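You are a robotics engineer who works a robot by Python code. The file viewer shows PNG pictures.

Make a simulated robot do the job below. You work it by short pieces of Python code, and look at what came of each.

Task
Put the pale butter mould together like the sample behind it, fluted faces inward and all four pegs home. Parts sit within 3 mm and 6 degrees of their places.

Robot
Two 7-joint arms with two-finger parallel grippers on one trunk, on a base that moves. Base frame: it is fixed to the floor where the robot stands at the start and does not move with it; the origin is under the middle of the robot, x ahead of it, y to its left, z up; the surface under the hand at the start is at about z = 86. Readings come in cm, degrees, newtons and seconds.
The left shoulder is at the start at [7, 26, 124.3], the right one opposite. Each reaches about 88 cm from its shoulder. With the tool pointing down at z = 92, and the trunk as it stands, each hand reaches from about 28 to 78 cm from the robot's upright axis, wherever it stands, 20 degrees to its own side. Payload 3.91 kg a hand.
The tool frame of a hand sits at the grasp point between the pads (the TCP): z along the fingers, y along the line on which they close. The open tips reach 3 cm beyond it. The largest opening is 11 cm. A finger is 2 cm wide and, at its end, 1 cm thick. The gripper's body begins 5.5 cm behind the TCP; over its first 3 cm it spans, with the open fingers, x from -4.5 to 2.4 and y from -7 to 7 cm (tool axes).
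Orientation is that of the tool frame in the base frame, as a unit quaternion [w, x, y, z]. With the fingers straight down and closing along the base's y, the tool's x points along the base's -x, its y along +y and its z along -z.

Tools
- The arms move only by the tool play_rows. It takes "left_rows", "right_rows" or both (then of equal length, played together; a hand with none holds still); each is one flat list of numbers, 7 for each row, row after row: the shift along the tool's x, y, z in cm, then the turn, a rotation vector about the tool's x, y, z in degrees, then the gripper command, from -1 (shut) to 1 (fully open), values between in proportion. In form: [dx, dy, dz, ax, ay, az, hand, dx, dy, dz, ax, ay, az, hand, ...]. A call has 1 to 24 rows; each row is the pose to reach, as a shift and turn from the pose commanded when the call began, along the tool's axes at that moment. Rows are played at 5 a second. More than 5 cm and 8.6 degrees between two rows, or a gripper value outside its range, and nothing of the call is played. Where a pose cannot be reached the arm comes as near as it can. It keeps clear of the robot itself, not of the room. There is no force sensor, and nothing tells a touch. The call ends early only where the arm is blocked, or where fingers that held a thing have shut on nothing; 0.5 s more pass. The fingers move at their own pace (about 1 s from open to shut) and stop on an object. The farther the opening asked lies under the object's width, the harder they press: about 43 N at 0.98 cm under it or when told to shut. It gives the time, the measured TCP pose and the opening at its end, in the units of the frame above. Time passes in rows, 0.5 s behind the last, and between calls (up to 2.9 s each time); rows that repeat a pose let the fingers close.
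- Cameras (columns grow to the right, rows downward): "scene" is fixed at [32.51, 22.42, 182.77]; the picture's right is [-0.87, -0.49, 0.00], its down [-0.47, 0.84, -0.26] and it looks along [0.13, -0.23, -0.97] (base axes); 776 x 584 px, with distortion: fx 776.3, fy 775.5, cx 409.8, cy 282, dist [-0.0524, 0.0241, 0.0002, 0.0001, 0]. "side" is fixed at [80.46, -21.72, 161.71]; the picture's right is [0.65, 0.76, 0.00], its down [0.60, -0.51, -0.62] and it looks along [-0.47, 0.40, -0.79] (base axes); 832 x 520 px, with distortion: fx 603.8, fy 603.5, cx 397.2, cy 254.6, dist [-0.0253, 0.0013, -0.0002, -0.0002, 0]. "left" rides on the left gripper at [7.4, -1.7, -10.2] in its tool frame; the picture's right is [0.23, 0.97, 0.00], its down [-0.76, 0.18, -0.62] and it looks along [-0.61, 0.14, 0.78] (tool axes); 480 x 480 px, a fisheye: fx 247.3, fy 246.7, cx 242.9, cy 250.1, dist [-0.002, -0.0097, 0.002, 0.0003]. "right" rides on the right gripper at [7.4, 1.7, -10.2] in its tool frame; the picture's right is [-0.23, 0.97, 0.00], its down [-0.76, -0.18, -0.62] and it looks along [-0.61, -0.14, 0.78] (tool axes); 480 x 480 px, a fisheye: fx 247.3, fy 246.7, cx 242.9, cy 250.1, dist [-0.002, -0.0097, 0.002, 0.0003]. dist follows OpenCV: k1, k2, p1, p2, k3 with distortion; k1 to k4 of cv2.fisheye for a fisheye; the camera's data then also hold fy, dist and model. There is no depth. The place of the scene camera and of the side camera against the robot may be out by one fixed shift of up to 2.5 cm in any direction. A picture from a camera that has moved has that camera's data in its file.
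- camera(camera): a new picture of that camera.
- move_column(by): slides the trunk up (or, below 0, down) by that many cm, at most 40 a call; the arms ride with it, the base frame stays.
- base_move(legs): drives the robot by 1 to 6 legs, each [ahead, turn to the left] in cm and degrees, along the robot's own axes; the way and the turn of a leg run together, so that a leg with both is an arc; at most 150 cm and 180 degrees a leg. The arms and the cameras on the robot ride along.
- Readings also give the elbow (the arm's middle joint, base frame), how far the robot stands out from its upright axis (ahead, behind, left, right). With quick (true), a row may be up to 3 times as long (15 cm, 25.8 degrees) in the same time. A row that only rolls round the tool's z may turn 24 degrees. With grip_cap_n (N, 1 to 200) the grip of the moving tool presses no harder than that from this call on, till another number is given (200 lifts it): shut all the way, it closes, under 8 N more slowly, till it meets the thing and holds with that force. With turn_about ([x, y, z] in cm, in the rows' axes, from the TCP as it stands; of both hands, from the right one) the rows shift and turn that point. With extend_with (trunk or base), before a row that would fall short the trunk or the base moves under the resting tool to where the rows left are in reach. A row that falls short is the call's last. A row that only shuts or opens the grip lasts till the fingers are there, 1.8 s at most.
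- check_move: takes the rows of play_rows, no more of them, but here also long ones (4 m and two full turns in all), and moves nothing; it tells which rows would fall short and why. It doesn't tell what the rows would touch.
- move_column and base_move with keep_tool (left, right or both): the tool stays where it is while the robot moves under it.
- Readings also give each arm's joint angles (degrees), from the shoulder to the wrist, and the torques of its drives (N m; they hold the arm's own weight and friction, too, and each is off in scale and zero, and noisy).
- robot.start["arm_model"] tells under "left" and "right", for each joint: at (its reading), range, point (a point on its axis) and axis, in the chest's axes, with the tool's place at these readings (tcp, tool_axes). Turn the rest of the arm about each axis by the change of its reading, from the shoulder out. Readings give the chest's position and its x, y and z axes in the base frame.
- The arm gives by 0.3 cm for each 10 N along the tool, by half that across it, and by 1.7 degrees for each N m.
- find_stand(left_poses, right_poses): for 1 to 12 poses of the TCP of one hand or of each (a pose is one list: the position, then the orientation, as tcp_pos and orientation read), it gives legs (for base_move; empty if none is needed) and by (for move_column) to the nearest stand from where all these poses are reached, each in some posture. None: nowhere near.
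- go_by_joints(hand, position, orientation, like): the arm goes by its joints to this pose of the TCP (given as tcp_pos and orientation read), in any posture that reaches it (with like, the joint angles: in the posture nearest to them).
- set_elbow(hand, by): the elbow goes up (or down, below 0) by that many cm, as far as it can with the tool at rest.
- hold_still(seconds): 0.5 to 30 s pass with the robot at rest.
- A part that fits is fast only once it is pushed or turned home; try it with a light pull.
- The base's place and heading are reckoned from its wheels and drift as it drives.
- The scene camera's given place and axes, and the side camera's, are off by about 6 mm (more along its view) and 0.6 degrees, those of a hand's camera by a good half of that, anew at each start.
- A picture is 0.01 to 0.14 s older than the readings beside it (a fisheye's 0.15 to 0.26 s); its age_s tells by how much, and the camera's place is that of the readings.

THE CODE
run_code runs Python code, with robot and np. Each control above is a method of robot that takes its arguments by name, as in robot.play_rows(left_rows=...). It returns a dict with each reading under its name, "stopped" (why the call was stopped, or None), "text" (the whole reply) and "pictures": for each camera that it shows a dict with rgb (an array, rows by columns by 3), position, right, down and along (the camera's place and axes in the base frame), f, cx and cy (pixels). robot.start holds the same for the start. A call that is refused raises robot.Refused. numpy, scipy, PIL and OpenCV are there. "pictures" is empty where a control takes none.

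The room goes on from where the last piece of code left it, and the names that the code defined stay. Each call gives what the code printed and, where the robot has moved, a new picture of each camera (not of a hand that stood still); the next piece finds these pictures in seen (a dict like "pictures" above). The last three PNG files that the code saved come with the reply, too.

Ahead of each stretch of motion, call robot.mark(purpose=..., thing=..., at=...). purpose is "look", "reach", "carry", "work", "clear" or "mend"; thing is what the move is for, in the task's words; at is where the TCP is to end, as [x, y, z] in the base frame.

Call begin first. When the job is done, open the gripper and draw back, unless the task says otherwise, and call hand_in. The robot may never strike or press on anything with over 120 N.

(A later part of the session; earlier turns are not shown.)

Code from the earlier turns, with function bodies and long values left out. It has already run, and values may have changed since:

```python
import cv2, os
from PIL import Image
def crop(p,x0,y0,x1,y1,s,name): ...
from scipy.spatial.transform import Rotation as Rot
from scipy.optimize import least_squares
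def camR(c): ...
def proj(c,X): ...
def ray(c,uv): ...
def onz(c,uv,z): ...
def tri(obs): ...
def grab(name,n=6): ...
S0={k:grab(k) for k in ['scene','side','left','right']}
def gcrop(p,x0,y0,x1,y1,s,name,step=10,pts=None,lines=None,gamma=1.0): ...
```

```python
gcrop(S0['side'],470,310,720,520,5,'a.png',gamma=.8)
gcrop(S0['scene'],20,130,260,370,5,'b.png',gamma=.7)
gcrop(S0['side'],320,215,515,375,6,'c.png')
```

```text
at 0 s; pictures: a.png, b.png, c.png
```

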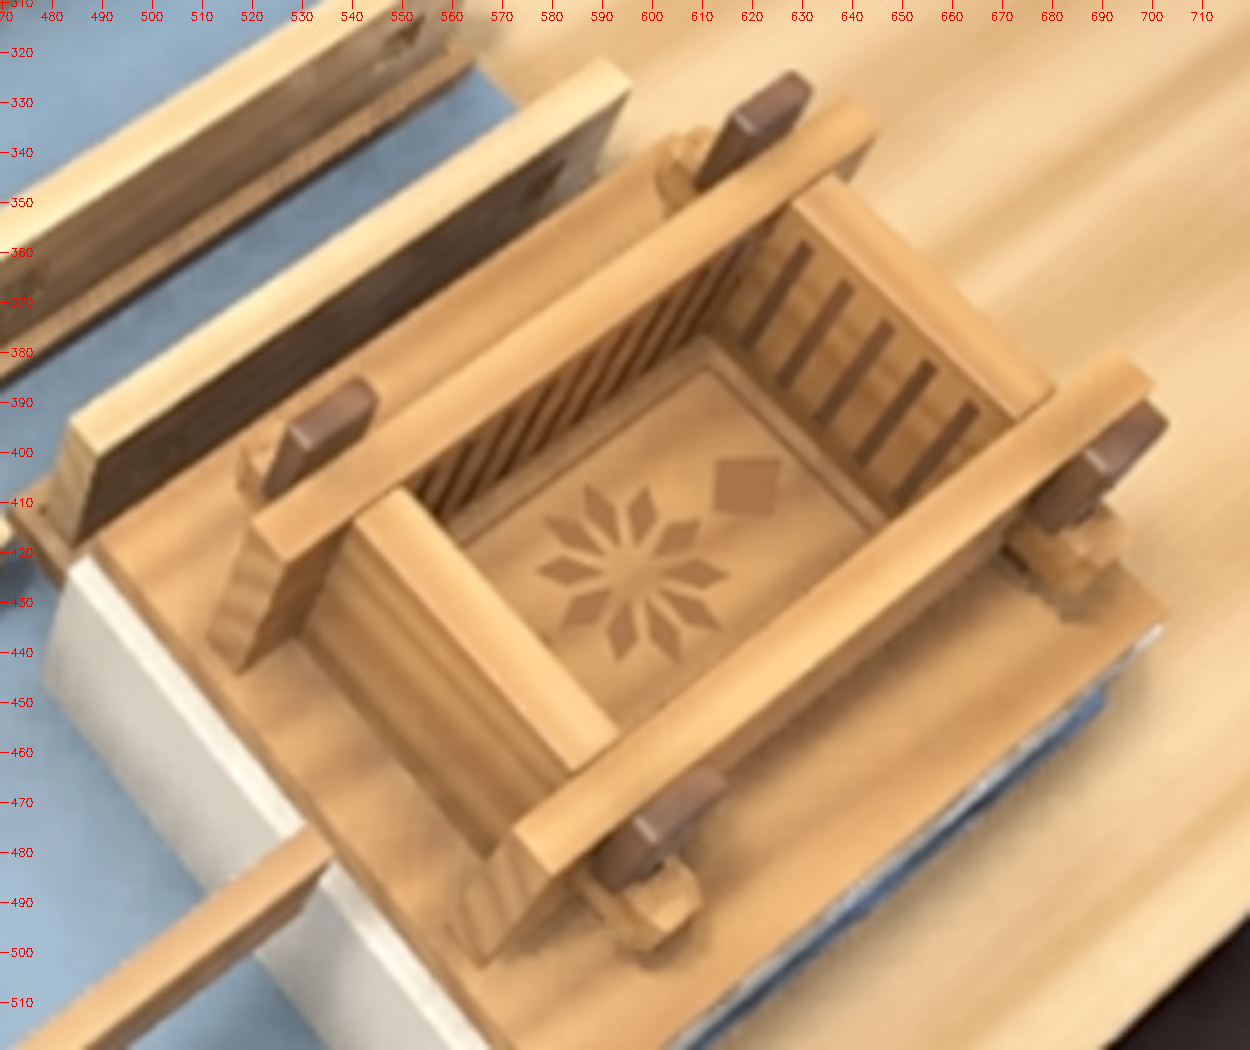

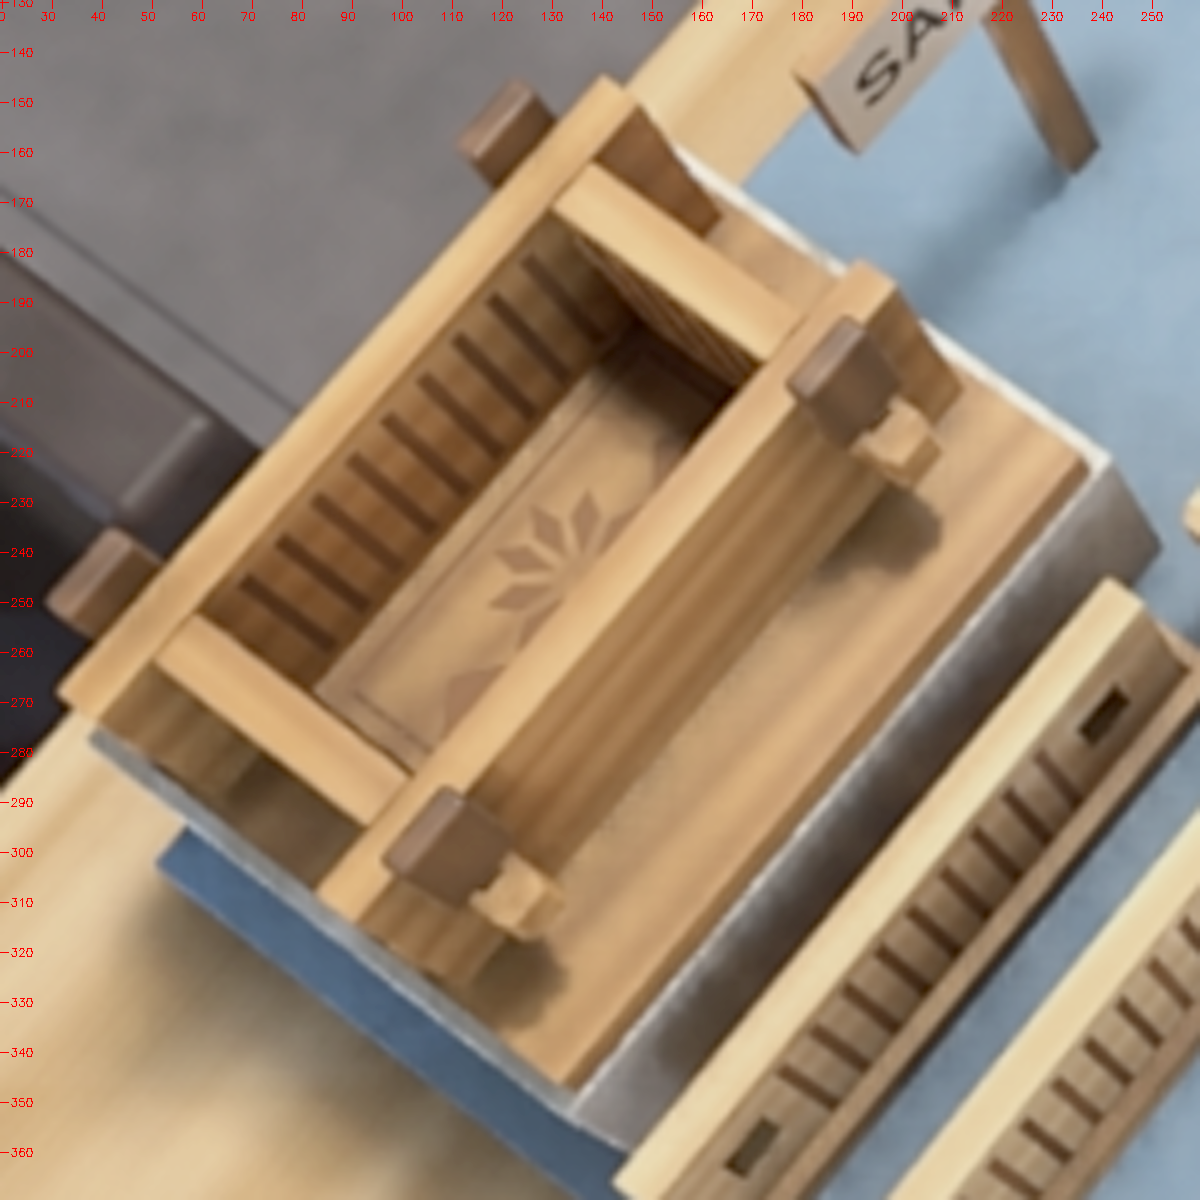

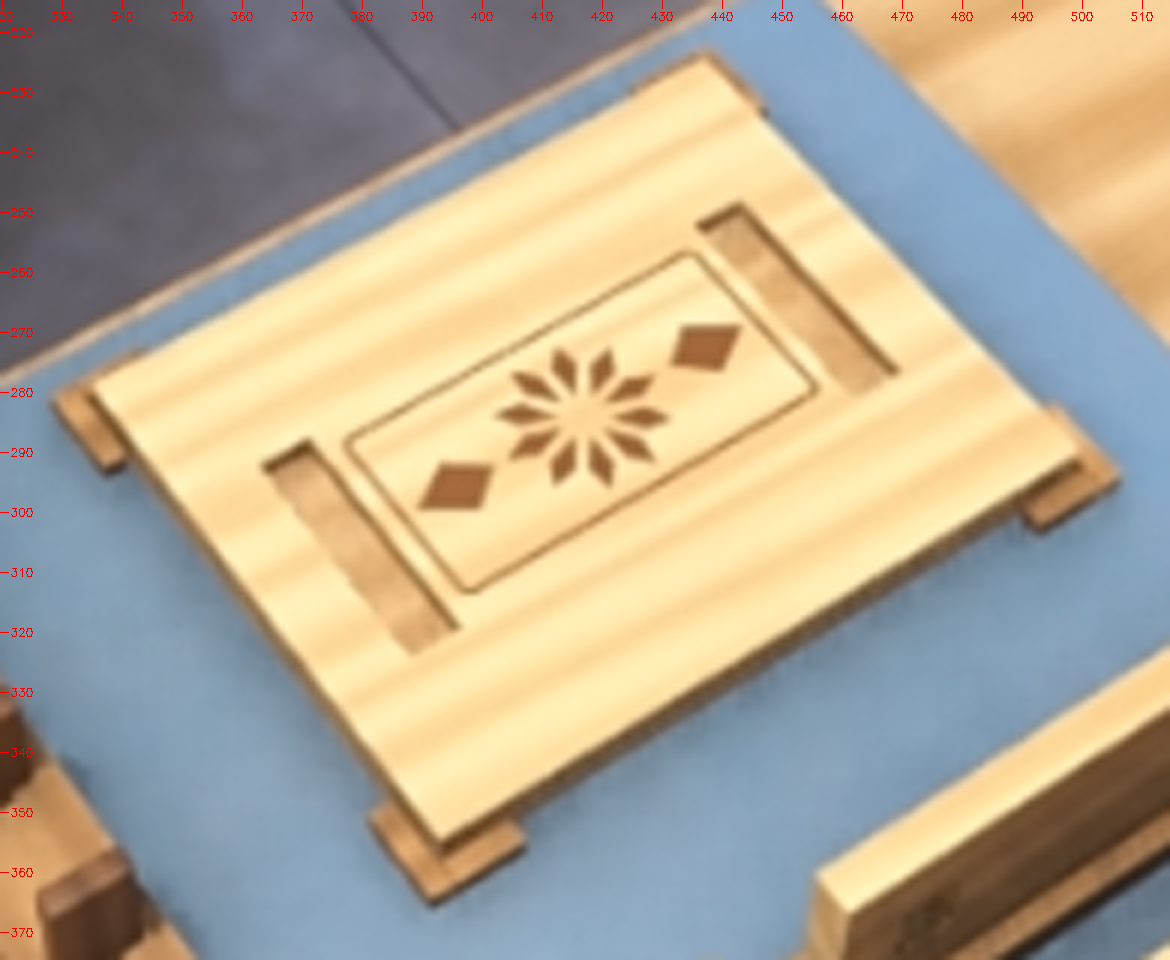

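```python
def cv(x0,y0,s): return lambda a,b:np.array([(a+.5)/s-.5+x0,(b+.5)/s-.5+y0])
O={}
def add(cam,f,d):
    for k,v in d.items(): O.setdefault(k,{})[cam]=f(*v)
add('scene',cv(250,280,5),dict(pFR=(552,79),pNR=(1057,435),pNL=(592,1085),pFL=(77,692),gRof=(640,245),gRon=(858,399),gRin=(822,448),gRif=(604,292),gLif=(311,681),gLin=(532,846),gLon=(496,897),gLof=(274,730),dR=(661,439),dL=(475,690),star=(568,564)))
add('side',cv(320,215,6),dict(pNR=(92,387),pNL=(706,60),pFL=(1081,457),pFR=(443,842),gRon=(260,466),gRin=(309,438),gRif=(461,628),gRof=(413,657),gLin=(695,224),gLon=(741,201),gLof=(901,373),gLif=(857,398),dR=(456,487),dL=(706,347),star=(582,416)))
add('right',cv(265,80,6),dict(pNR=(457,147),pNL=(988,203),pFL=(927,634),dR=(630,407),dL=(831,417),star=(735,410),gRon=(527,296),gRin=(572,298),gRif=(560,508),gRof=(517,509),gLin=(891,323),gLon=(927,325),gLof=(902,515),gLif=(870,515),
  e1hR=(177,956),e2hR=(176,1086),e2hL=(458,1057),e1NR=(241,975),e1FR=(245,1007),e1NL=(449,953),e1FL=(447,986),e2FR=(237,1135),e2FL=(427,1113),s1NL=(1023,888),s1FL=(1018,914)))
add('left',cv(0,0,4),dict(pNL=(790,109),pFL=(672,482),pFR=(277,419),dR=(415,253),dL=(583,270),star=(495,260),e1hL=(220,622),e2hL=(223,734),s1NR=(270,635),s1FR=(270,662),s2NR=(272,754),s2FR=(274,779),gLin=(659,198),gLon=(696,202),gLof=(648,364),gLif=(613,358),e1FL=(166,644),e2FL=(170,757)))
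add('scene',cv(245,150,9),dict(e2FR=(508,167),e2NR=(583,219),e2NL=(289,579),e2FL=(213,526),e2hR=(639,158),e2hL=(195,699),e1FR=(826,383),e1NR=(902,437),e1NL=(608,804),e1FL=(530,749),e1hR=(949,371),e1hL=(509,920)))
add('side',cv(345,365,8),dict(e1NR=(245,348),e1FR=(295,421),e1FL=(652,187),e1NL=(600,122),e1hR=(175,498),e1hL=(711,154),e2NR=(455,649),e2FR=(508,724),e2FL=(871,473),e2NL=(819,402),e2hR=(381,799),e2hL=(927,427)))
add('scene',cv(130,235,6),dict(s2FR=(671,62),s2NR=(712,92),s2NL=(118,822),s2FL=(76,790),s1FR=(882,214),s1NR=(925,245),s1NL=(332,988),s1FL=(289,956)))
add('side',cv(435,280,6),dict(s1NR=(126,484),s1FR=(161,523),s1FL=(792,110),s1NL=(760,78),s2NR=(293,684),s2FR=(329,726),s2FL=(968,282),s2NL=(934,249)))
add('scene',cv(380,215,8),dict(k1=(195,148),k2=(452,324),k3=(714,502),k4=(978,682),hFL=(58,250),hNR=(1092,710)))
add('side',cv(255,270,8),dict(k1=(634,737),k2=(480,517),k3=(340,314),k4=(206,125),hFL=(786,846),hNR=(113,217)))
add('scene',cv(20,130,5),dict(S1FR=(859,259),S1NR=(893,282),S1NL=(352,921),S1FL=(315,894),S2FR=(605,74),S2NR=(638,98),S2FL=(56,692),KNR=(825,355),KNL=(422,827),KFR=(492,120),KFL=(85,570),ERfo=(594,162),ERfi=(553,205),ELfi=(197,614),ELfo=(153,657)))
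add('side',cv(470,310,5),dict(S1NR=(251,519),S1FR=(286,559),S1FL=(879,128),S1NL=(847,97),S2NR=(513,830),S2FR=(551,875),S2FL=(1154,381),KNR=(331,412),KNL=(772,103),KFR=(680,803),KFL=(1126,438),ERfo=(574,770),ERfi=(620,737),ELfi=(1016,417),ELfo=(1055,388)))
def adj(c,d):
    q=dict(c); R=Rot.from_rotvec(np.radians(d[3:6])).as_matrix()
    q['position']=c['position']+d[:3]
    for k in ('right','down','along'): q[k]=R@c[k]
    return q
names=[k for k in O if len(O[k])>1]
X0=np.array([tri([(S0[c],uv) for c,uv in O[k].items()])[0] for k in names])
cams=['scene','side','left','right']
def res(x):
    r=[]; sh=x[24:27]
    C={c:adj(S0[c],x[6*i:6*i+6]+(np.r_[sh,0,0,0] if i<2 else 0)) for i,c in enumerate(cams)}
    X=x[27:].reshape(-1,3)
    for c in cams:
        idx=[i for i,k in enumerate(names) if c in O[k]]
        r.append(((proj(C[c],X[idx])-np.array([O[names[i]][c] for i in idx]))/.35).ravel())
    for i in range(4):
        s=1 if i<2 else .55
        r.append(x[6*i:6*i+3]/(.45*s)); r.append(x[6*i+3:6*i+6]/(.4*s))
    r.append(sh/1.5)
    return np.concatenate(r)
sol=least_squares(res,np.r_[np.zeros(27),X0.ravel()],loss='soft_l1')
x=sol.x; print(np.round(x[:24].reshape(4,6),2),x[24:27],np.std(res(x)))
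C0={c:adj(S0[c],x[6*i:6*i+6]+(np.r_[x[24:27],0,0,0] if i<2 else 0)) for i,c in enumerate(cams)}
PX=dict(zip(names,x[27:].reshape(-1,3)))
for k in names: print(k,np.round(PX[k],2),{c:np.round(proj(C0[c],PX[k])[0]-O[k][c],1).tolist() for c in O[k]})
```

```text
[[-0.24  0.11  0.18 -0.44  0.01  0.35]
 [ 0.39 -0.15 -0.11  0.24  0.16  0.03]
 [-0.05 -0.19  0.25  0.03  0.07 -0.07]
 [ 0.02  0.21 -0.31 -0.15 -0.1  -0.03]] [ 1.11974479 -0.3753077   0.63497794] 0.5696670777101965
pFR [50.71  3.87 88.71] {'scene': [-0.4, -0.2], 'side': [-0.4, -0.2], 'left': [0.5, -0.1]}
pNR [35.26  5.51 88.8 ] {'scene': [-0.3, -0.1], 'side': [-0.1, -0.1], 'right': [-0.1, -0.2]}
pNL [37.3  24.56 88.91] {'scene': [-0.3, -0.0], 'side': [-0.3, -0.1], 'right': [-0.3, 0.2], 'left': [0.1, -0.2]}
pFL [52.8  22.84 88.78] {'scene': [-0.2, 0.1], 'side': [-0.2, -0.3], 'right': [-0.8, -0.3], 'left': [-0.1, 0.3]}
gRof [46.56  6.5  88.83] {'scene': [-0.2, 0.0], 'side': [-0.2, 0.0], 'right': [0.1, -0.1]}
gRon [39.91  7.18 88.86] {'scene': [-0.0, 0.1], 'side': [-0.1, -0.0], 'right': [-0.1, 0.2]}
gRin [40.07  8.65 88.85] {'scene': [0.1, -0.0], 'side': [0.1, 0.0], 'right': [0.0, 0.0]}
gRif [46.71  7.94 88.81] {'scene': [0.1, -0.1], 'side': [0.2, -0.0], 'right': [0.0, -0.1]}
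gLif [47.99 19.79 88.92] {'scene': [-0.2, 0.1], 'side': [-0.2, -0.1], 'right': [-0.2, -0.2], 'left': [-0.1, 0.2]}
gLin [41.35 20.47 88.92] {'scene': [-0.1, -0.1], 'side': [0.0, 0.2], 'right': [0.3, -0.1], 'left': [-0.0, -0.2]}
gLon [41.47 21.94 88.9 ] {'scene': [-0.0, -0.0], 'side': [-0.2, -0.1], 'right': [-0.1, 0.1], 'left': [0.1, 0.1]}
gLof [48.14 21.22 88.87] {'scene': [-0.0, 0.1], 'side': [-0.0, -0.2], 'right': [-0.3, -0.1], 'left': [-0.1, 0.3]}
dR [43.61 10.44 88.92] {'scene': [0.1, -0.1], 'side': [0.2, 0.1], 'right': [0.1, -0.1], 'left': [-0.1, -0.2]}
dL [44.44 17.99 88.94] {'scene': [-0.1, 0.0], 'side': [0.0, 0.1], 'right': [0.1, -0.2], 'left': [-0.2, -0.1]}
star [44.02 14.21 88.95] {'scene': [0.1, -0.1], 'side': [0.3, 0.1], 'right': [0.0, 0.1], 'left': [0.1, -0.3]}
e1hR [57.89 -6.35 92.94] {'right': [0.3, -0.0], 'scene': [0.2, -0.1], 'side': [0.1, 0.1]}
e2hR [63.34 -6.93 92.91] {'right': [0.2, 0.1], 'scene': [0.1, 0.0], 'side': [0.0, 0.1]}
e2hL [64.39  2.97 92.95] {'right': [0.1, 0.1], 'left': [0.2, 0.2], 'scene': [0.2, -0.0], 'side': [-0.1, 0.0]}
e1NR [57.44 -4.58 94.95] {'right': [0.8, -0.3], 'scene': [-0.0, -0.3], 'side': [-0.1, 0.1]}
e1FR [58.76 -4.72 94.89] {'right': [-0.2, -0.1], 'scene': [-0.2, -0.0], 'side': [-0.1, -0.1]}
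e1NL [58.11  1.9  94.93] {'right': [0.1, -0.0], 'scene': [0.1, -0.0], 'side': [0.0, 0.0]}
e1FL [59.41  1.77 94.93] {'right': [-0.2, 0.1], 'left': [0.1, 1.0], 'scene': [0.1, 0.2], 'side': [-0.1, -0.1]}
e2FR [64.2  -5.3  94.84] {'right': [0.0, 0.1], 'scene': [0.1, 0.0], 'side': [0.0, 0.0]}
e2FL [64.84  1.17 94.88] {'right': [-0.4, 0.3], 'left': [1.0, 0.6], 'scene': [0.3, 0.1], 'side': [-0.0, -0.1]}
s1NL [60.77 25.61 94.31] {'right': [0.2, 0.6], 'scene': [0.2, 0.2], 'side': [-0.0, 0.2]}
s1FL [61.82 25.5  94.34] {'right': [-0.3, 0.4], 'scene': [0.2, 0.1], 'side': [0.2, -0.0]}
e1hL [58.95  3.54 92.98] {'left': [0.1, 0.2], 'scene': [0.1, 0.0], 'side': [-0.1, -0.0]}
s1NR [58.82  7.39 94.29] {'left': [-0.2, -0.1], 'scene': [-0.1, 0.1], 'side': [0.0, 0.1]}
s1FR [59.95  7.29 94.3 ] {'left': [-0.2, -0.4], 'scene': [-0.5, 0.0], 'side': [-0.1, 0.1]}
s2NR [64.3   6.81 94.25] {'left': [-0.2, -0.2], 'scene': [-0.2, 0.1], 'side': [-0.0, 0.0]}
s2FR [65.41  6.71 94.23] {'left': [-0.4, -0.9], 'scene': [-0.5, 0.1], 'side': [-0.0, 0.1]}
e2NR [62.9  -5.16 94.85] {'scene': [0.1, -0.0], 'side': [0.1, 0.0]}
e2NL [63.57  1.32 94.91] {'scene': [-0.1, 0.0], 'side': [-0.1, -0.0]}
s2NL [66.24 25.03 94.25] {'scene': [-0.0, 0.0], 'side': [-0.0, 0.0]}
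s2FL [67.28 24.91 94.28] {'scene': [0.1, -0.0], 'side': [0.1, -0.0]}
k1 [49.01 -4.42 94.31] {'scene': [0.0, -0.0], 'side': [0.0, 0.0]}
k2 [44.23 -3.92 94.38] {'scene': [0.2, -0.1], 'side': [0.2, 0.0]}
k3 [39.49 -3.42 94.38] {'scene': [0.0, -0.0], 'side': [0.0, 0.0]}
k4 [34.76 -2.94 94.35] {'scene': [0.1, -0.0], 'side': [0.1, 0.0]}
hFL [50.6  -2.87 91.01] {'scene': [0.0, -0.0], 'side': [0.0, 0.0]}
hNR [33.07 -4.37 91.02] {'scene': [0.2, -0.1], 'side': [0.2, 0.0]}
S1FR [ 71.55   4.55 102.32] {'scene': [-0.0, 0.0], 'side': [-0.0, 0.0]}
S1NR [ 70.5    4.64 102.4 ] {'scene': [0.2, -0.0], 'side': [0.2, -0.0]}
S1NL [ 72.48  22.83 102.34] {'scene': [-0.2, 0.0], 'side': [-0.2, 0.0]}
S1FL [ 73.49  22.72 102.36] {'scene': [0.2, -0.0], 'side': [0.2, -0.0]}
S2FR [ 79.32   3.65 102.23] {'scene': [-0.2, 0.0], 'side': [-0.1, 0.0]}
S2NR [ 78.27   3.76 102.27] {'scene': [-0.0, 0.0], 'side': [-0.0, 0.0]}
S2FL [ 81.21  21.9  102.41] {'scene': [0.1, -0.0], 'side': [0.1, -0.0]}
KNR [ 70.24   7.1  103.71] {'scene': [0.3, -0.0], 'side': [0.2, -0.0]}
KNL [ 71.7   20.37 103.74] {'scene': [-0.0, 0.0], 'side': [-0.0, 0.0]}
KFR [ 80.15   6.12 103.5 ] {'scene': [0.2, -0.0], 'side': [0.1, -0.0]}
KFL [ 81.58  19.34 103.71] {'scene': [0.3, -0.0], 'side': [0.2, -0.0]}
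ERfo [ 78.28   5.6  102.25] {'scene': [-0.5, 0.0], 'side': [-0.4, 0.0]}
ERfi [ 78.48   6.9  102.18] {'scene': [-0.0, 0.0], 'side': [-0.0, 0.0]}
ELfi [ 79.68  18.91 102.29] {'scene': [-0.4, 0.0], 'side': [-0.4, 0.0]}
ELfo [ 79.88  20.17 102.31] {'scene': [0.1, -0.0], 'side': [0.1, -0.0]}
at 0 s; pictures: none, as the robot has not moved
```

```python
def Rz(a): return Rot.from_euler('z',a,degrees=True).as_matrix()
yaw0=np.degrees(np.mean([np.arctan2(*(PX[a]-PX[b])[[1,0]])-off for a,b,off in [('pFR','pNR',0),('pFL','pNL',0),('pNL','pNR',np.pi/2),('pFL','pFR',np.pi/2),('s1NL','s1NR',np.pi/2),('s2NL','s2NR',np.pi/2),('k1','k4',0)]]))
print(yaw0)
W0=PX['star'].copy(); W0[2]=88.88
toW=lambda X:(np.array(X)-W0)@Rz(yaw0)
frW=lambda X:np.array(X,float)@Rz(yaw0).T+W0
for k in names: print(k,np.round(toW(PX[k]),2))
def rect(c,o,a,b,ra,rb,s=60,gamma=1,F=None):
    # picture of plane o + i*a + j*b (work frame); cols along a, rows along -b
    F=F or frW
    A=np.arange(ra[0],ra[1],1/s);B=np.arange(rb[1],rb[0],-1/s)
    G=np.array(o)+A[None,:,None]*np.array(a)+B[:,None,None]*np.array(b)
    uv=proj(c,F(G.reshape(-1,3))).reshape(len(B),len(A),2).astype(np.float32)
    im=cv2.remap(c['rgb'],uv[...,0],uv[...,1],cv2.INTER_CUBIC)
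    im=(255*(im/255.)**gamma).astype(np.uint8)
    for t in range(int(np.ceil(ra[0])),int(np.floor(ra[1]))+1):
        p=int(round((t-ra[0])*s)); cv2.line(im,(p,0),(p,8),(255,0,0)); cv2.putText(im,str(t),(p-8,20),0,.4,(255,0,0))
        for w in range(int(np.ceil(rb[0])),int(np.floor(rb[1]))+1):
            cv2.circle(im,(p,int(round((rb[1]-w)*s))),1,(255,0,0),-1)
    for t in range(int(np.ceil(rb[0])),int(np.floor(rb[1]))+1):
        p=int(round((rb[1]-t)*s)); cv2.line(im,(0,p),(8,p),(255,0,0)); cv2.putText(im,str(t),(10,p+4),0,.4,(255,0,0))
    return im
def save(im,n): Image.fromarray(im).save(n)
us=toW(PX['s1NR'])[0]; ue=toW(PX['e1NR'])[0]
save(np.vstack([rect(C0[c],[us,0,0],[0,1,0],[0,0,1],(-6.5,14.5),(-1.5,6),50,.7) for c in ['scene','left','right']]),'a.png')
save(np.vstack([rect(C0[c],[ue+(1.3 if c=='side' else 0),0,0],[0,1,0],[0,0,1],(-22,-6),(-1.5,7),50,.7) for c in ['scene','side','right']]),'b.png')
```

```text
-6.1288655247387736
pFR [ 7.75 -9.56 -0.17]
pNR [-7.79 -9.58 -0.08]
pNL [-7.79  9.57  0.03]
pFL [ 7.81  9.52 -0.1 ]
gRof [ 3.35 -7.4  -0.05]
gRon [-3.34 -7.43 -0.02]
gRin [-3.34 -5.95 -0.03]
gRif [ 3.34 -5.94 -0.07]
gLif [3.35 5.97 0.04]
gLin [-3.33  5.94  0.04]
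gLon [-3.36  7.41  0.02]
gLof [ 3.35  7.41 -0.01]
dR [-0.01 -3.8   0.04]
dL [0.01 3.8  0.06]
star [0.   0.   0.07]
e1hR [ 15.98 -18.96   4.06]
e2hR [ 21.46 -18.96   4.03]
e2hL [21.45 -9.    4.07]
e1NR [ 15.34 -17.25   6.07]
e1FR [ 16.68 -17.24   6.01]
e1NL [ 15.32 -10.74   6.05]
e1FL [ 16.63 -10.72   6.05]
e2FR [ 22.15 -17.24   5.96]
e2FL [ 22.09 -10.74   6.  ]
s1NL [15.44 13.12  5.43]
s1FL [16.49 13.13  5.46]
e1hL [15.98 -9.01  4.1 ]
s1NR [15.44 -5.2   5.41]
s1FR [16.58 -5.18  5.42]
s2NR [20.95 -5.19  5.37]
s2FR [22.06 -5.18  5.35]
e2NR [ 20.83 -17.24   5.97]
e2NL [ 20.81 -10.73   6.03]
s2NL [20.93 13.13  5.37]
s2FL [21.98 13.12  5.4 ]
k1 [  6.94 -17.99   5.43]
k2 [  2.14 -18.     5.5 ]
k3 [ -2.63 -18.01   5.5 ]
k4 [ -7.38 -18.04   5.47]
hFL [  8.36 -16.28   2.13]
hNR [ -8.91 -19.64   2.14]
S1FR [28.4  -6.66 13.44]
S1NR [27.35 -6.69 13.52]
S1NL [27.37 11.61 13.46]
S1FL [28.39 11.61 13.48]
S2FR [36.22 -6.73 13.35]
S2NR [35.17 -6.73 13.39]
S2FL [36.15 11.61 13.53]
KNR [26.82 -4.27 14.83]
KNL [26.86  9.08 14.86]
KFR [36.79 -4.19 14.62]
KFL [36.79  9.11 14.83]
ERfo [34.98 -4.9  13.37]
ERfi [35.04 -3.59 13.3 ]
ELfi [34.95  8.48 13.41]
ELfo [35.01  9.75 13.43]
at 0 s; pictures: a.png, b.png
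```

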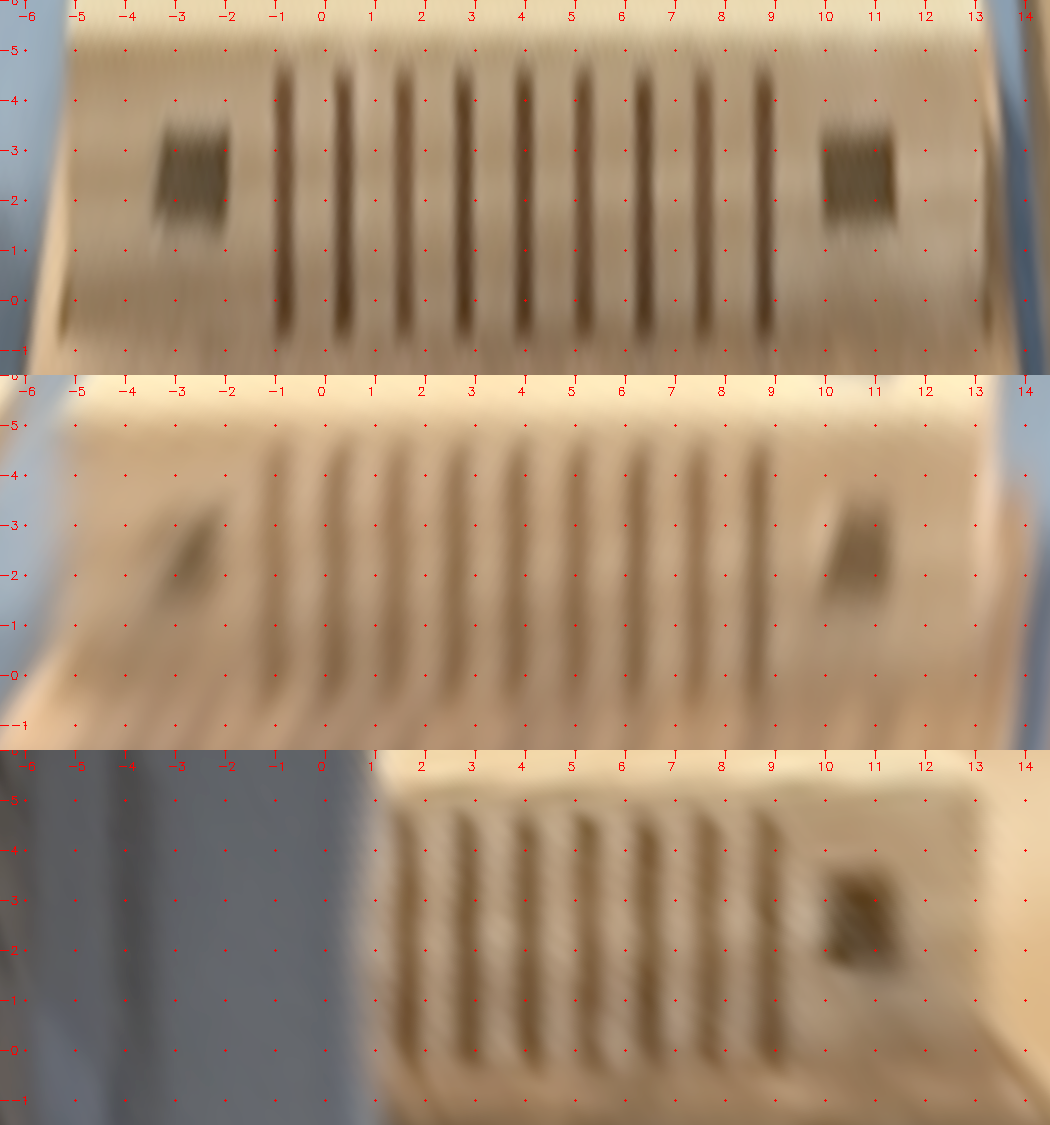

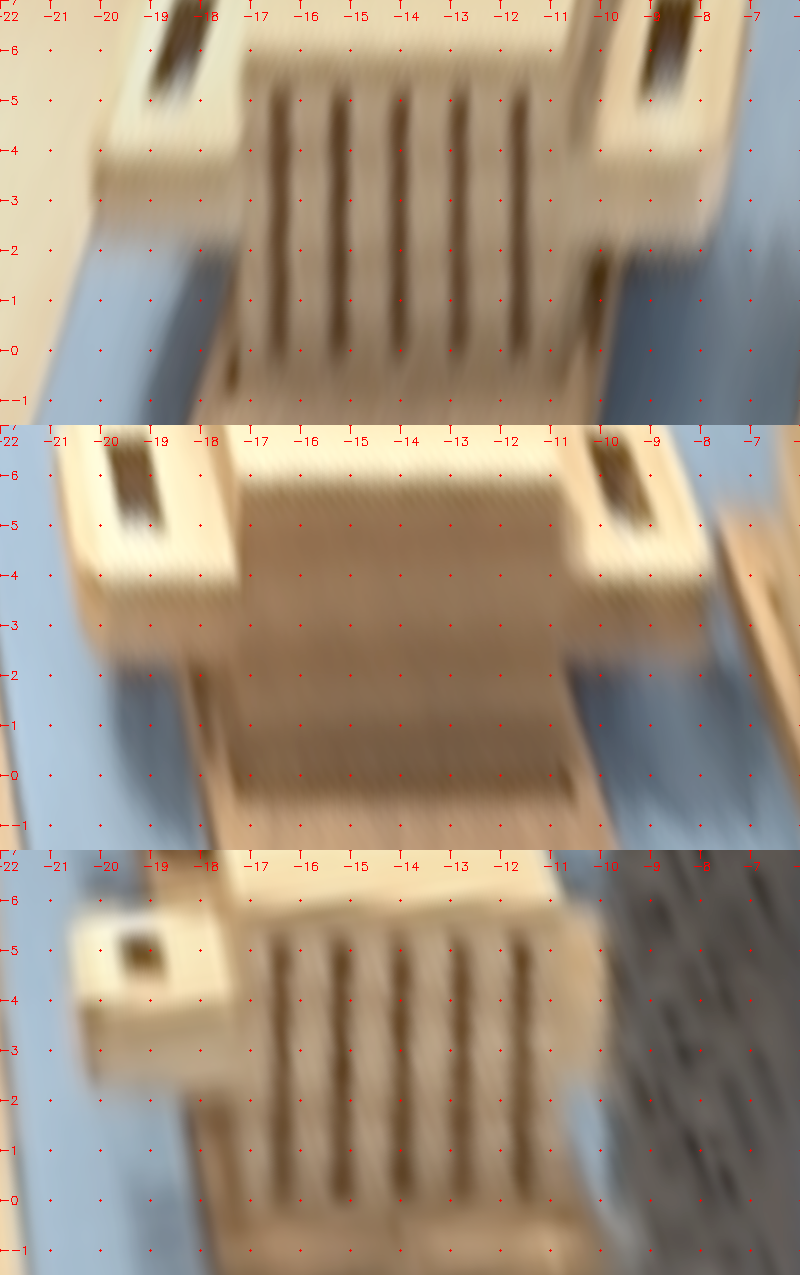

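```python
gcrop(S0['side'],60,60,280,270,5,'a.png',gamma=.7)
a=gcrop(S0['scene'],490,30,710,230,5,'b.png',gamma=.6)
a=gcrop(S0['side'],530,0,680,165,5,None,gamma=.7); b=gcrop(S0['scene'],90,410,220,575,5,None,gamma=.6)
save(np.hstack([a,b]),'c.png')
```

```text
at 0 s; pictures: a.png, b.png, c.png
```

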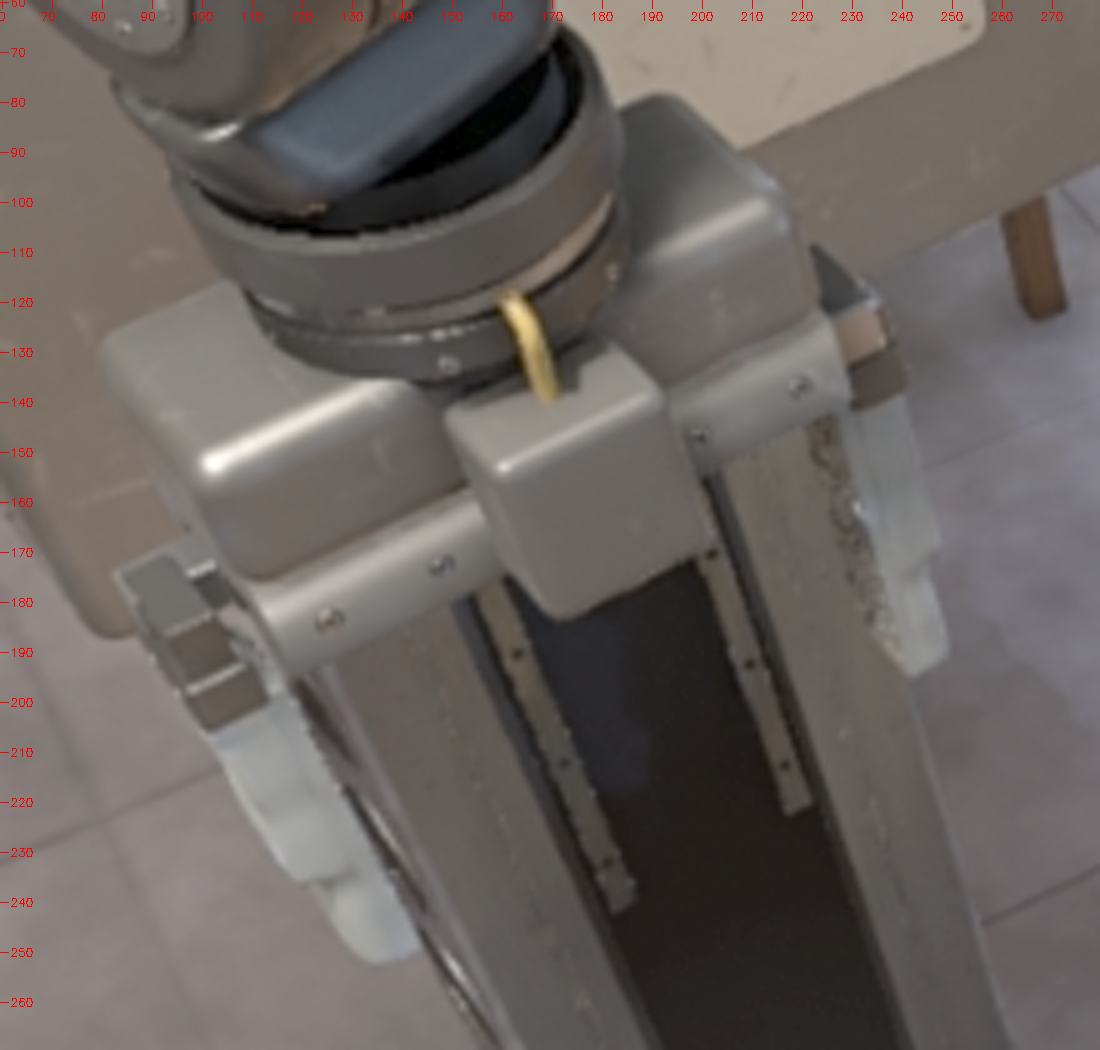

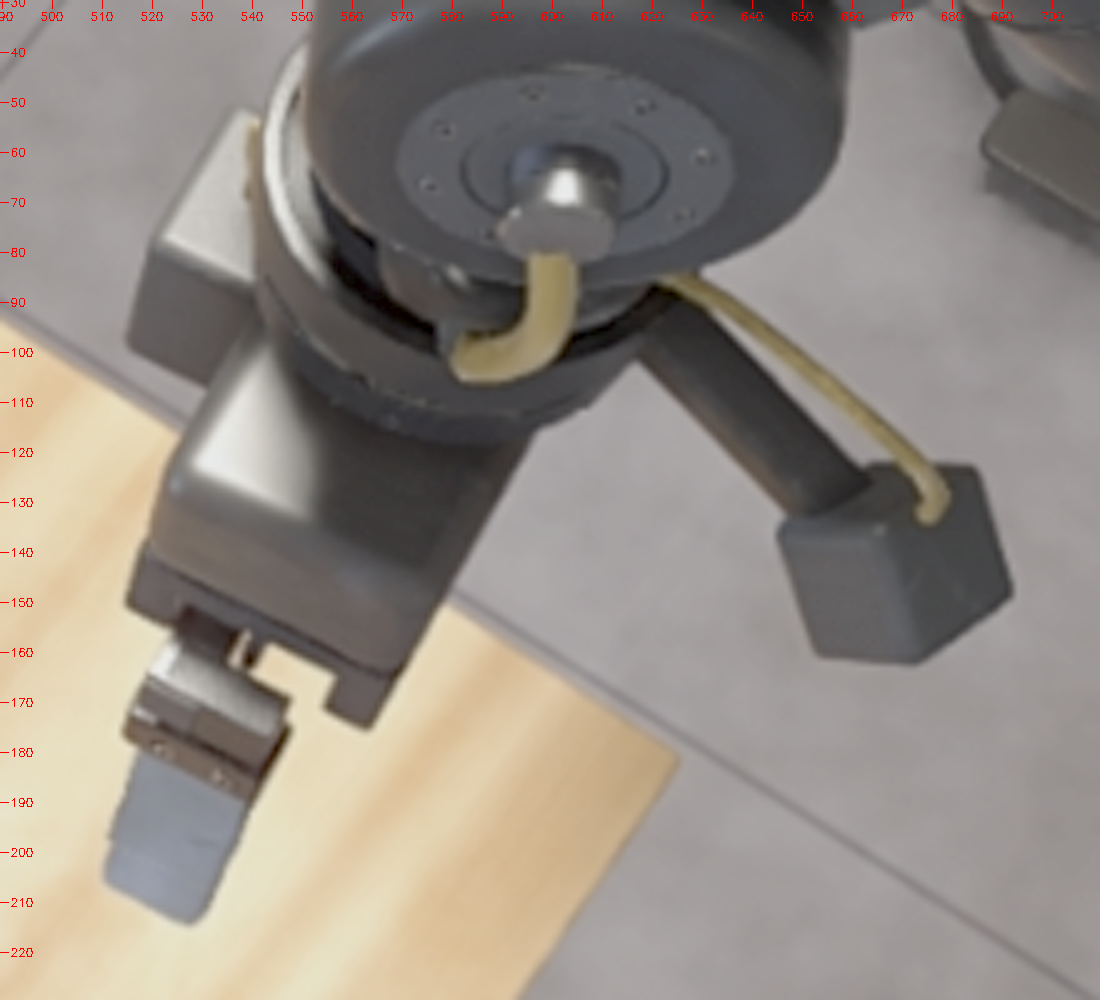

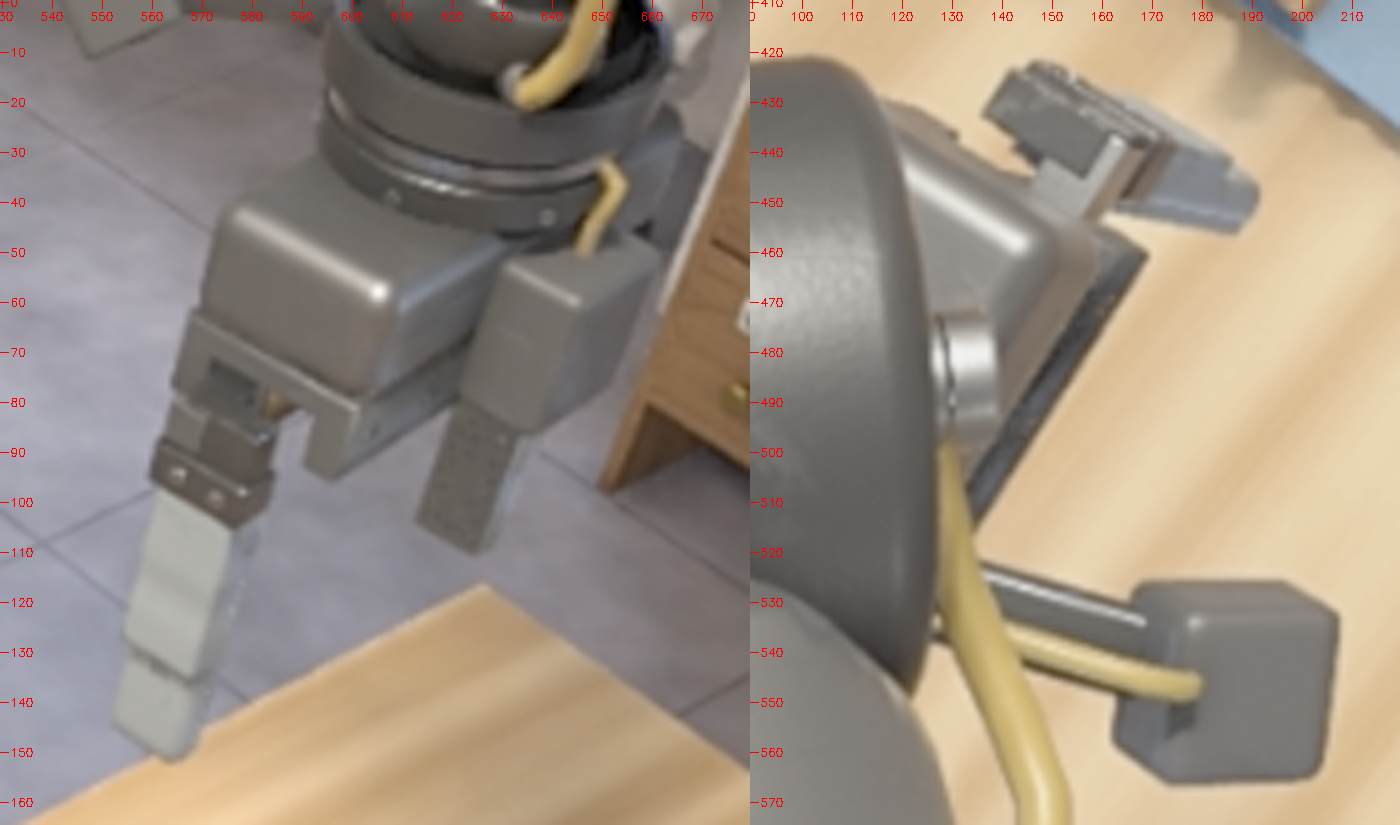

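```python
gcrop(S0['right'],30,160,480,480,3,'a.png',gamma=.5,step=20)
gcrop(S0['left'],10,160,460,480,3,'b.png',gamma=.6,step=20)
os.remove('c.png')
```

```text
at 0 s; pictures: a.png, b.png
```

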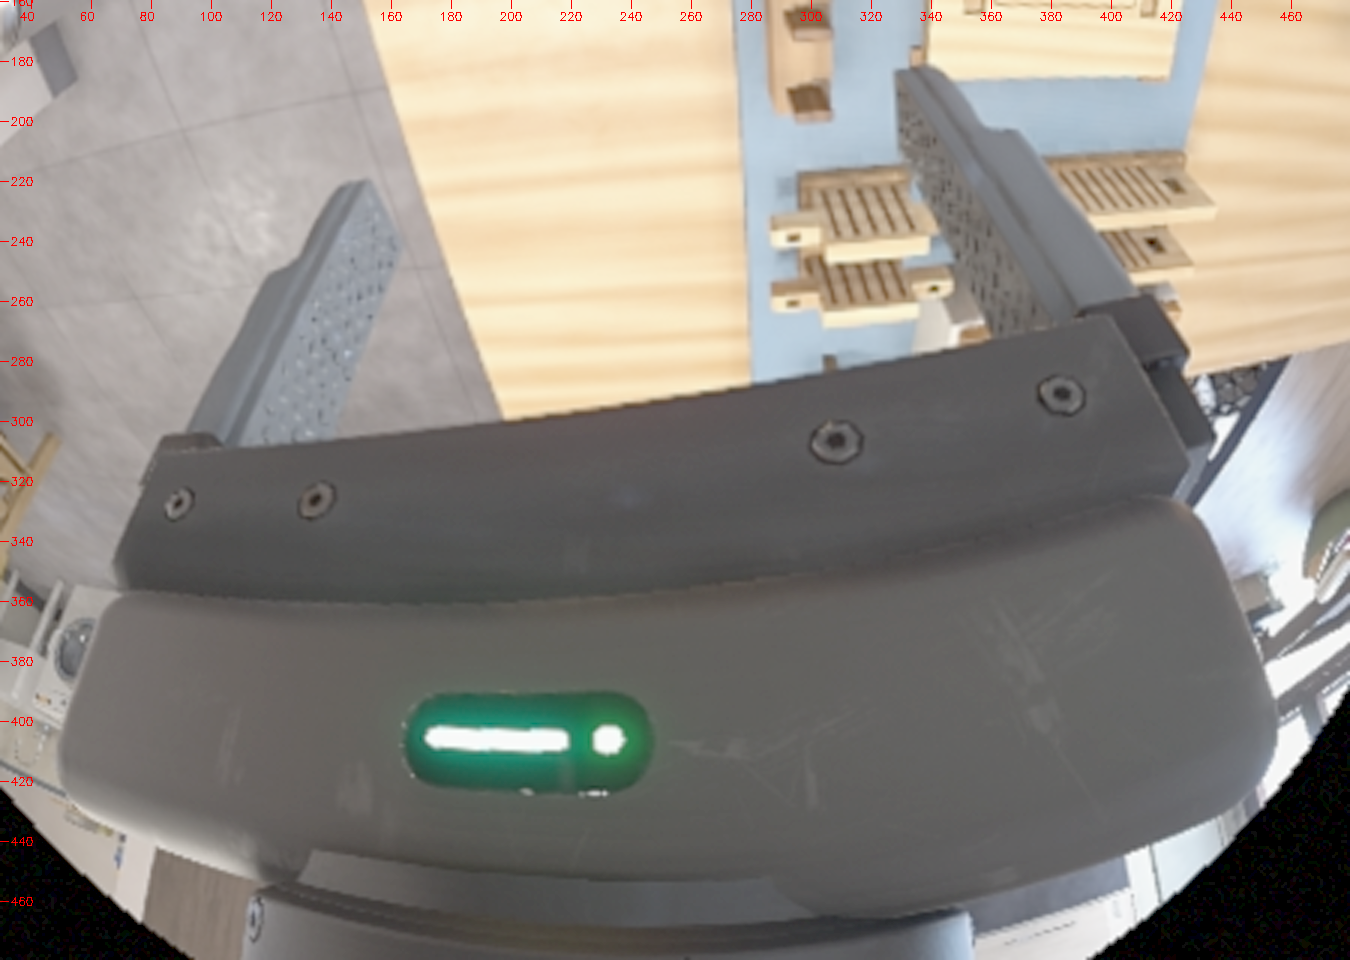

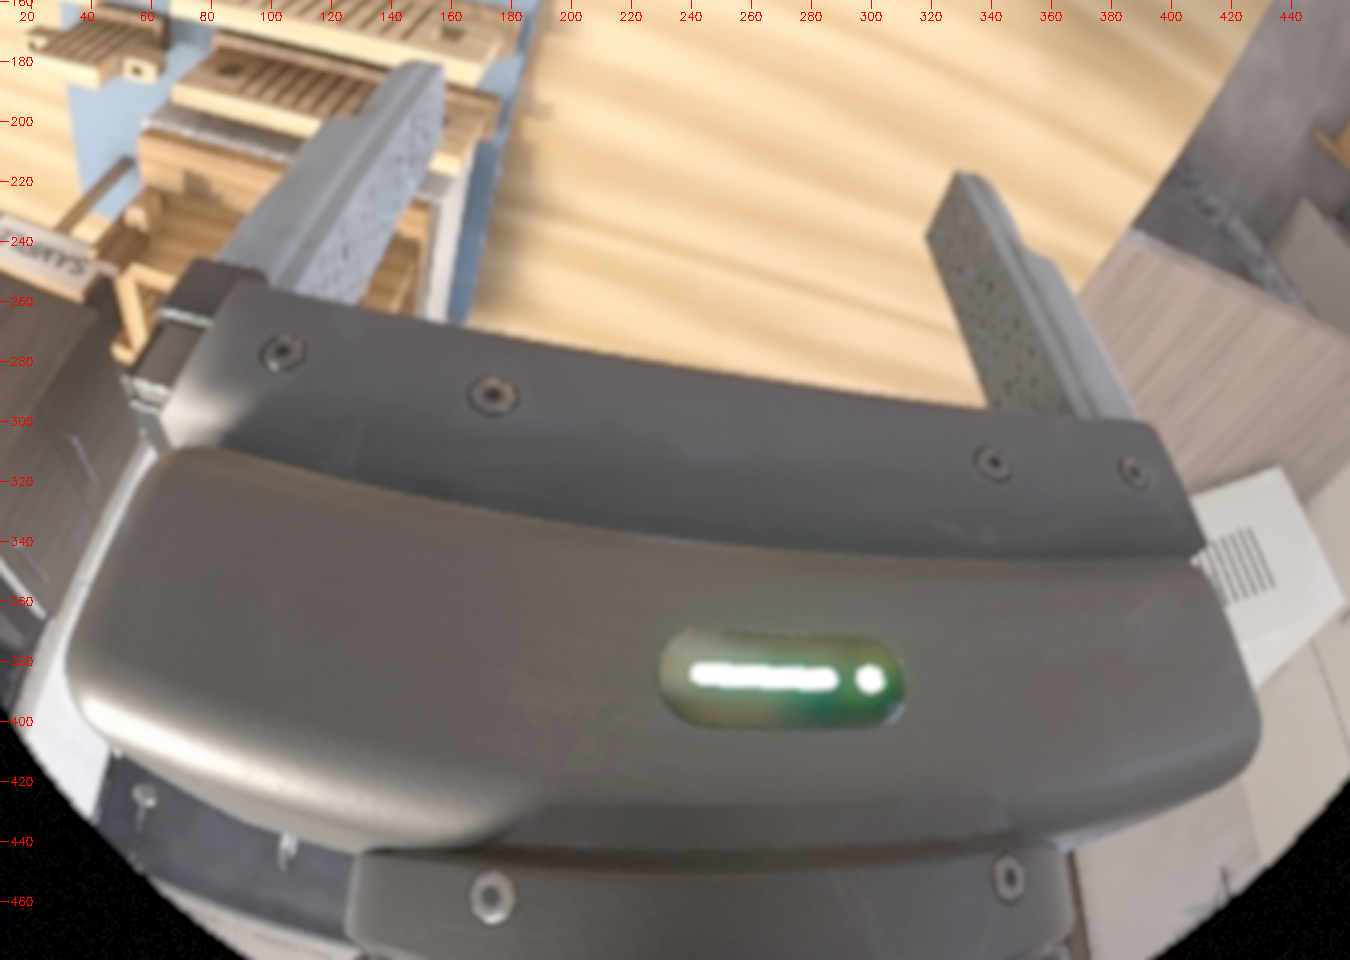

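```python
def q2R(q): return Rot.from_quat([q[1],q[2],q[3],q[0]]).as_matrix()
def R2q(R): q=Rot.from_matrix(R).as_quat(); return [q[3],q[0],q[1],q[2]]
st=robot.start
T0={h:(np.array(st[h+'_tcp_pos']),q2R(st[h+'_orientation'])) for h in ('left','right')}
for h in T0:
    p,R=T0[h]; print(h,(S0[h]['position']-p)@R,np.round(camR(S0[h])@R,4))
G=[] # cam, hand, kind, sx, sy, uv
f=cv(30,160,3)
for k,sx,sy,uv in [('s2',1,-1,(178,502)),('s1',1,-1,(315,499)),('s1',1,1,(836,441)),('s2',1,1,(1062,394)),('r',1,1,(1108,314)),('r',1,-1,(160,451)),('t',1,-1,(370,179)),('t',-1,-1,(402,241)),('t',1,1,(894,70)),('t',-1,1,(897,146))]: G.append(('right','right',k,sx,sy,f(*uv)))
f=cv(10,160,3)
for k,sx,sy,uv in [('s2',1,-1,(283,352)),('s1',1,-1,(493,396)),('s1',1,1,(995,463)),('s2',1,1,(1132,470)),('r',1,-1,(240,279)),('r',1,1,(1151,423)),('t',1,-1,(444,65)),('t',1,1,(957,171)),('t',-1,1,(924,237))]: G.append(('left','left',k,sx,sy,f(*uv)))
f=cv(60,60,5)
for k,sx,sy,uv in [('s2',-1,-1,(330,619)),('s1',-1,-1,(442,566)),('s1',-1,1,(700,437)),('s2',-1,1,(800,386)),('r',-1,-1,(293,675)),('r',-1,1,(852,408))]: G.append(('side','right',k,sx,sy,f(*uv)))
f=cv(490,30,5)
for k,sx,sy,uv in [('r',-1,1,(125,603)),('r',1,1,(369,731))]: G.append(('scene','right',k,sx,sy,f(*uv)))
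f=cv(530,0,5)
for k,sx,sy,uv in [('r',1,-1,(172,384)),('r',-1,-1,(333,481)),('s2',-1,-1,(374,429))]: G.append(('side','left',k,sx,sy,f(*uv)))
G.append(('scene','left','r',1,-1,cv(90,410,5)(399,256)))
def gpt(g,k,sx,sy,gap=11):
    return {'r':[sx*g[0],sy*g[1],g[2]],'s1':[sx*g[3],sy*g[4],g[6]],'s2':[sx*g[3],sy*g[5],g[6]],'t':[sx*g[7],sy*gap/2,g[8]]}[k]
def getC(x): return {c:adj(S0[c],x[6*i:6*i+6]+(np.r_[x[24:27],0,0,0] if i<2 else 0)) for i,c in enumerate(cams)}
def gres(x):
    C=getC(x); g=x[-9:]
    return np.array([proj(C[c],T0[h][0]+T0[h][1]@gpt(g,k,sx,sy))[0]-uv for c,h,k,sx,sy,uv in G])
lev=[['pFR','pNR','pNL','pFL'],['s1NL','s1FL','s1NR','s1FR','s2NL','s2FL','s2NR','s2FR'],['k1','k2','k3','k4'],['S1FR','S1NR','S1NL','S1FL','S2FR','S2NR','S2FL']]
def res2(x):
    X=x[27:-9].reshape(-1,3); g=x[-9:]; r=[]
    for L in lev:
        z=np.array([X[names.index(k),2] for k in L]); r.append((z-z.mean())/.04)
    return np.r_[res(x[:-9]),gres(x).ravel()/.4,(g[7]-1)/.05,(g[8]-3)/.05,np.concatenate(r)]
sol2=least_squares(res2,np.r_[x,2.4,5.5,-5.5,2.4,2.5,4.5,-6.3,1,3],loss='soft_l1')
x2=sol2.x; print(np.round(x2[:24].reshape(4,6),2),x2[24:27],np.std(res2(x2))); print(np.round(x2[-9:],2))
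for gg,e in zip(G,gres(x2)): print(gg[:5],np.round(e,1))
cov=np.linalg.inv(sol2.jac.T@sol2.jac); sd=np.sqrt(np.diag(cov))
i=27+3*names.index('star'); print(x2[i:i+3],sd[i:i+3],sd[-9:])
```

```text
left [  7.54962488  -1.62       -10.19511962] [[ 0.2263  0.9741 -0.0013]
 [-0.7635  0.1766 -0.6212]
 [-0.6049  0.1415  0.7836]]
right [  7.39326522   1.62521673 -10.29      ] [[-0.2257  0.9742 -0.0011]
 [-0.7615 -0.177  -0.6235]
 [-0.6077 -0.1399  0.7818]]
[[-0.4   0.23 -0.07 -0.63 -0.5   0.28]
 [ 0.58 -0.25  0.14  0.01 -0.31 -0.05]
 [ 0.12 -0.17  0.33  0.14 -0.21 -0.12]
 [ 0.01  0.39 -0.34 -0.49 -0.53 -0.07]] [ 0.73335866 -0.1418301   0.89708569] 0.730301590658291
[ 2.23  5.47 -5.35  2.32  2.49  4.54 -6.25  0.92  3.  ]
('right', 'right', 's2', 1, -1) [-0.1  0.4]
('right', 'right', 's1', 1, -1) [0.1 0.1]
('right', 'right', 's1', 1, 1) [ 0.2 -0.1]
('right', 'right', 's2', 1, 1) [-0.1 -0.1]
('right', 'right', 'r', 1, 1) [-0.1 -0.8]
('right', 'right', 'r', 1, -1) [-0.3 -0.1]
('right', 'right', 't', 1, -1) [ 0.  -0.2]
('right', 'right', 't', -1, -1) [0.4 1.2]
('right', 'right', 't', 1, 1) [-0.3  0.4]
('right', 'right', 't', -1, 1) [0.1 1.6]
('left', 'left', 's2', 1, -1) [-0.  0.]
('left', 'left', 's1', 1, -1) [-0.2 -0.3]
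('left', 'left', 's1', 1, 1) [-0.5 -0.4]
('left', 'left', 's2', 1, 1) [0.5 0.5]
('left', 'left', 'r', 1, -1) [0.2 0.2]
('left', 'left', 'r', 1, 1) [1.1 0.3]
('left', 'left', 't', 1, -1) [0.9 0.7]
('left', 'left', 't', 1, 1) [-0.7 -0.2]
('left', 'left', 't', -1, 1) [-0.1 -0.3]
('side', 'right', 's2', -1, -1) [ 0.3 -0. ]
('side', 'right', 's1', -1, -1) [ 0.  -0.4]
('side', 'right', 's1', -1, 1) [-0.4 -0.1]
('side', 'right', 's2', -1, 1) [-0.4  0.2]
('side', 'right', 'r', -1, -1) [0.8 0.7]
('side', 'right', 'r', -1, 1) [-0.3 -1.6]
('scene', 'right', 'r', -1, 1) [0.5 0.5]
('scene', 'right', 'r', 1, 1) [ 0.1 -0.2]
('side', 'left', 'r', 1, -1) [0.1 0.2]
('side', 'left', 'r', -1, -1) [-0.  -0.2]
('side', 'left', 's2', -1, -1) [-0.   0.3]
('scene', 'left', 'r', 1, -1) [-0.3 -0.1]
[44.36183779 14.20652011 88.77599302] [0.07780684 0.04664113 0.11697034] [0.02069594 0.01987545 0.06201653 0.02731975 0.01310255 0.02080081
 0.06162735 0.02190479 0.04957092]
at 0 s; pictures: none, as the robot has not moved
```

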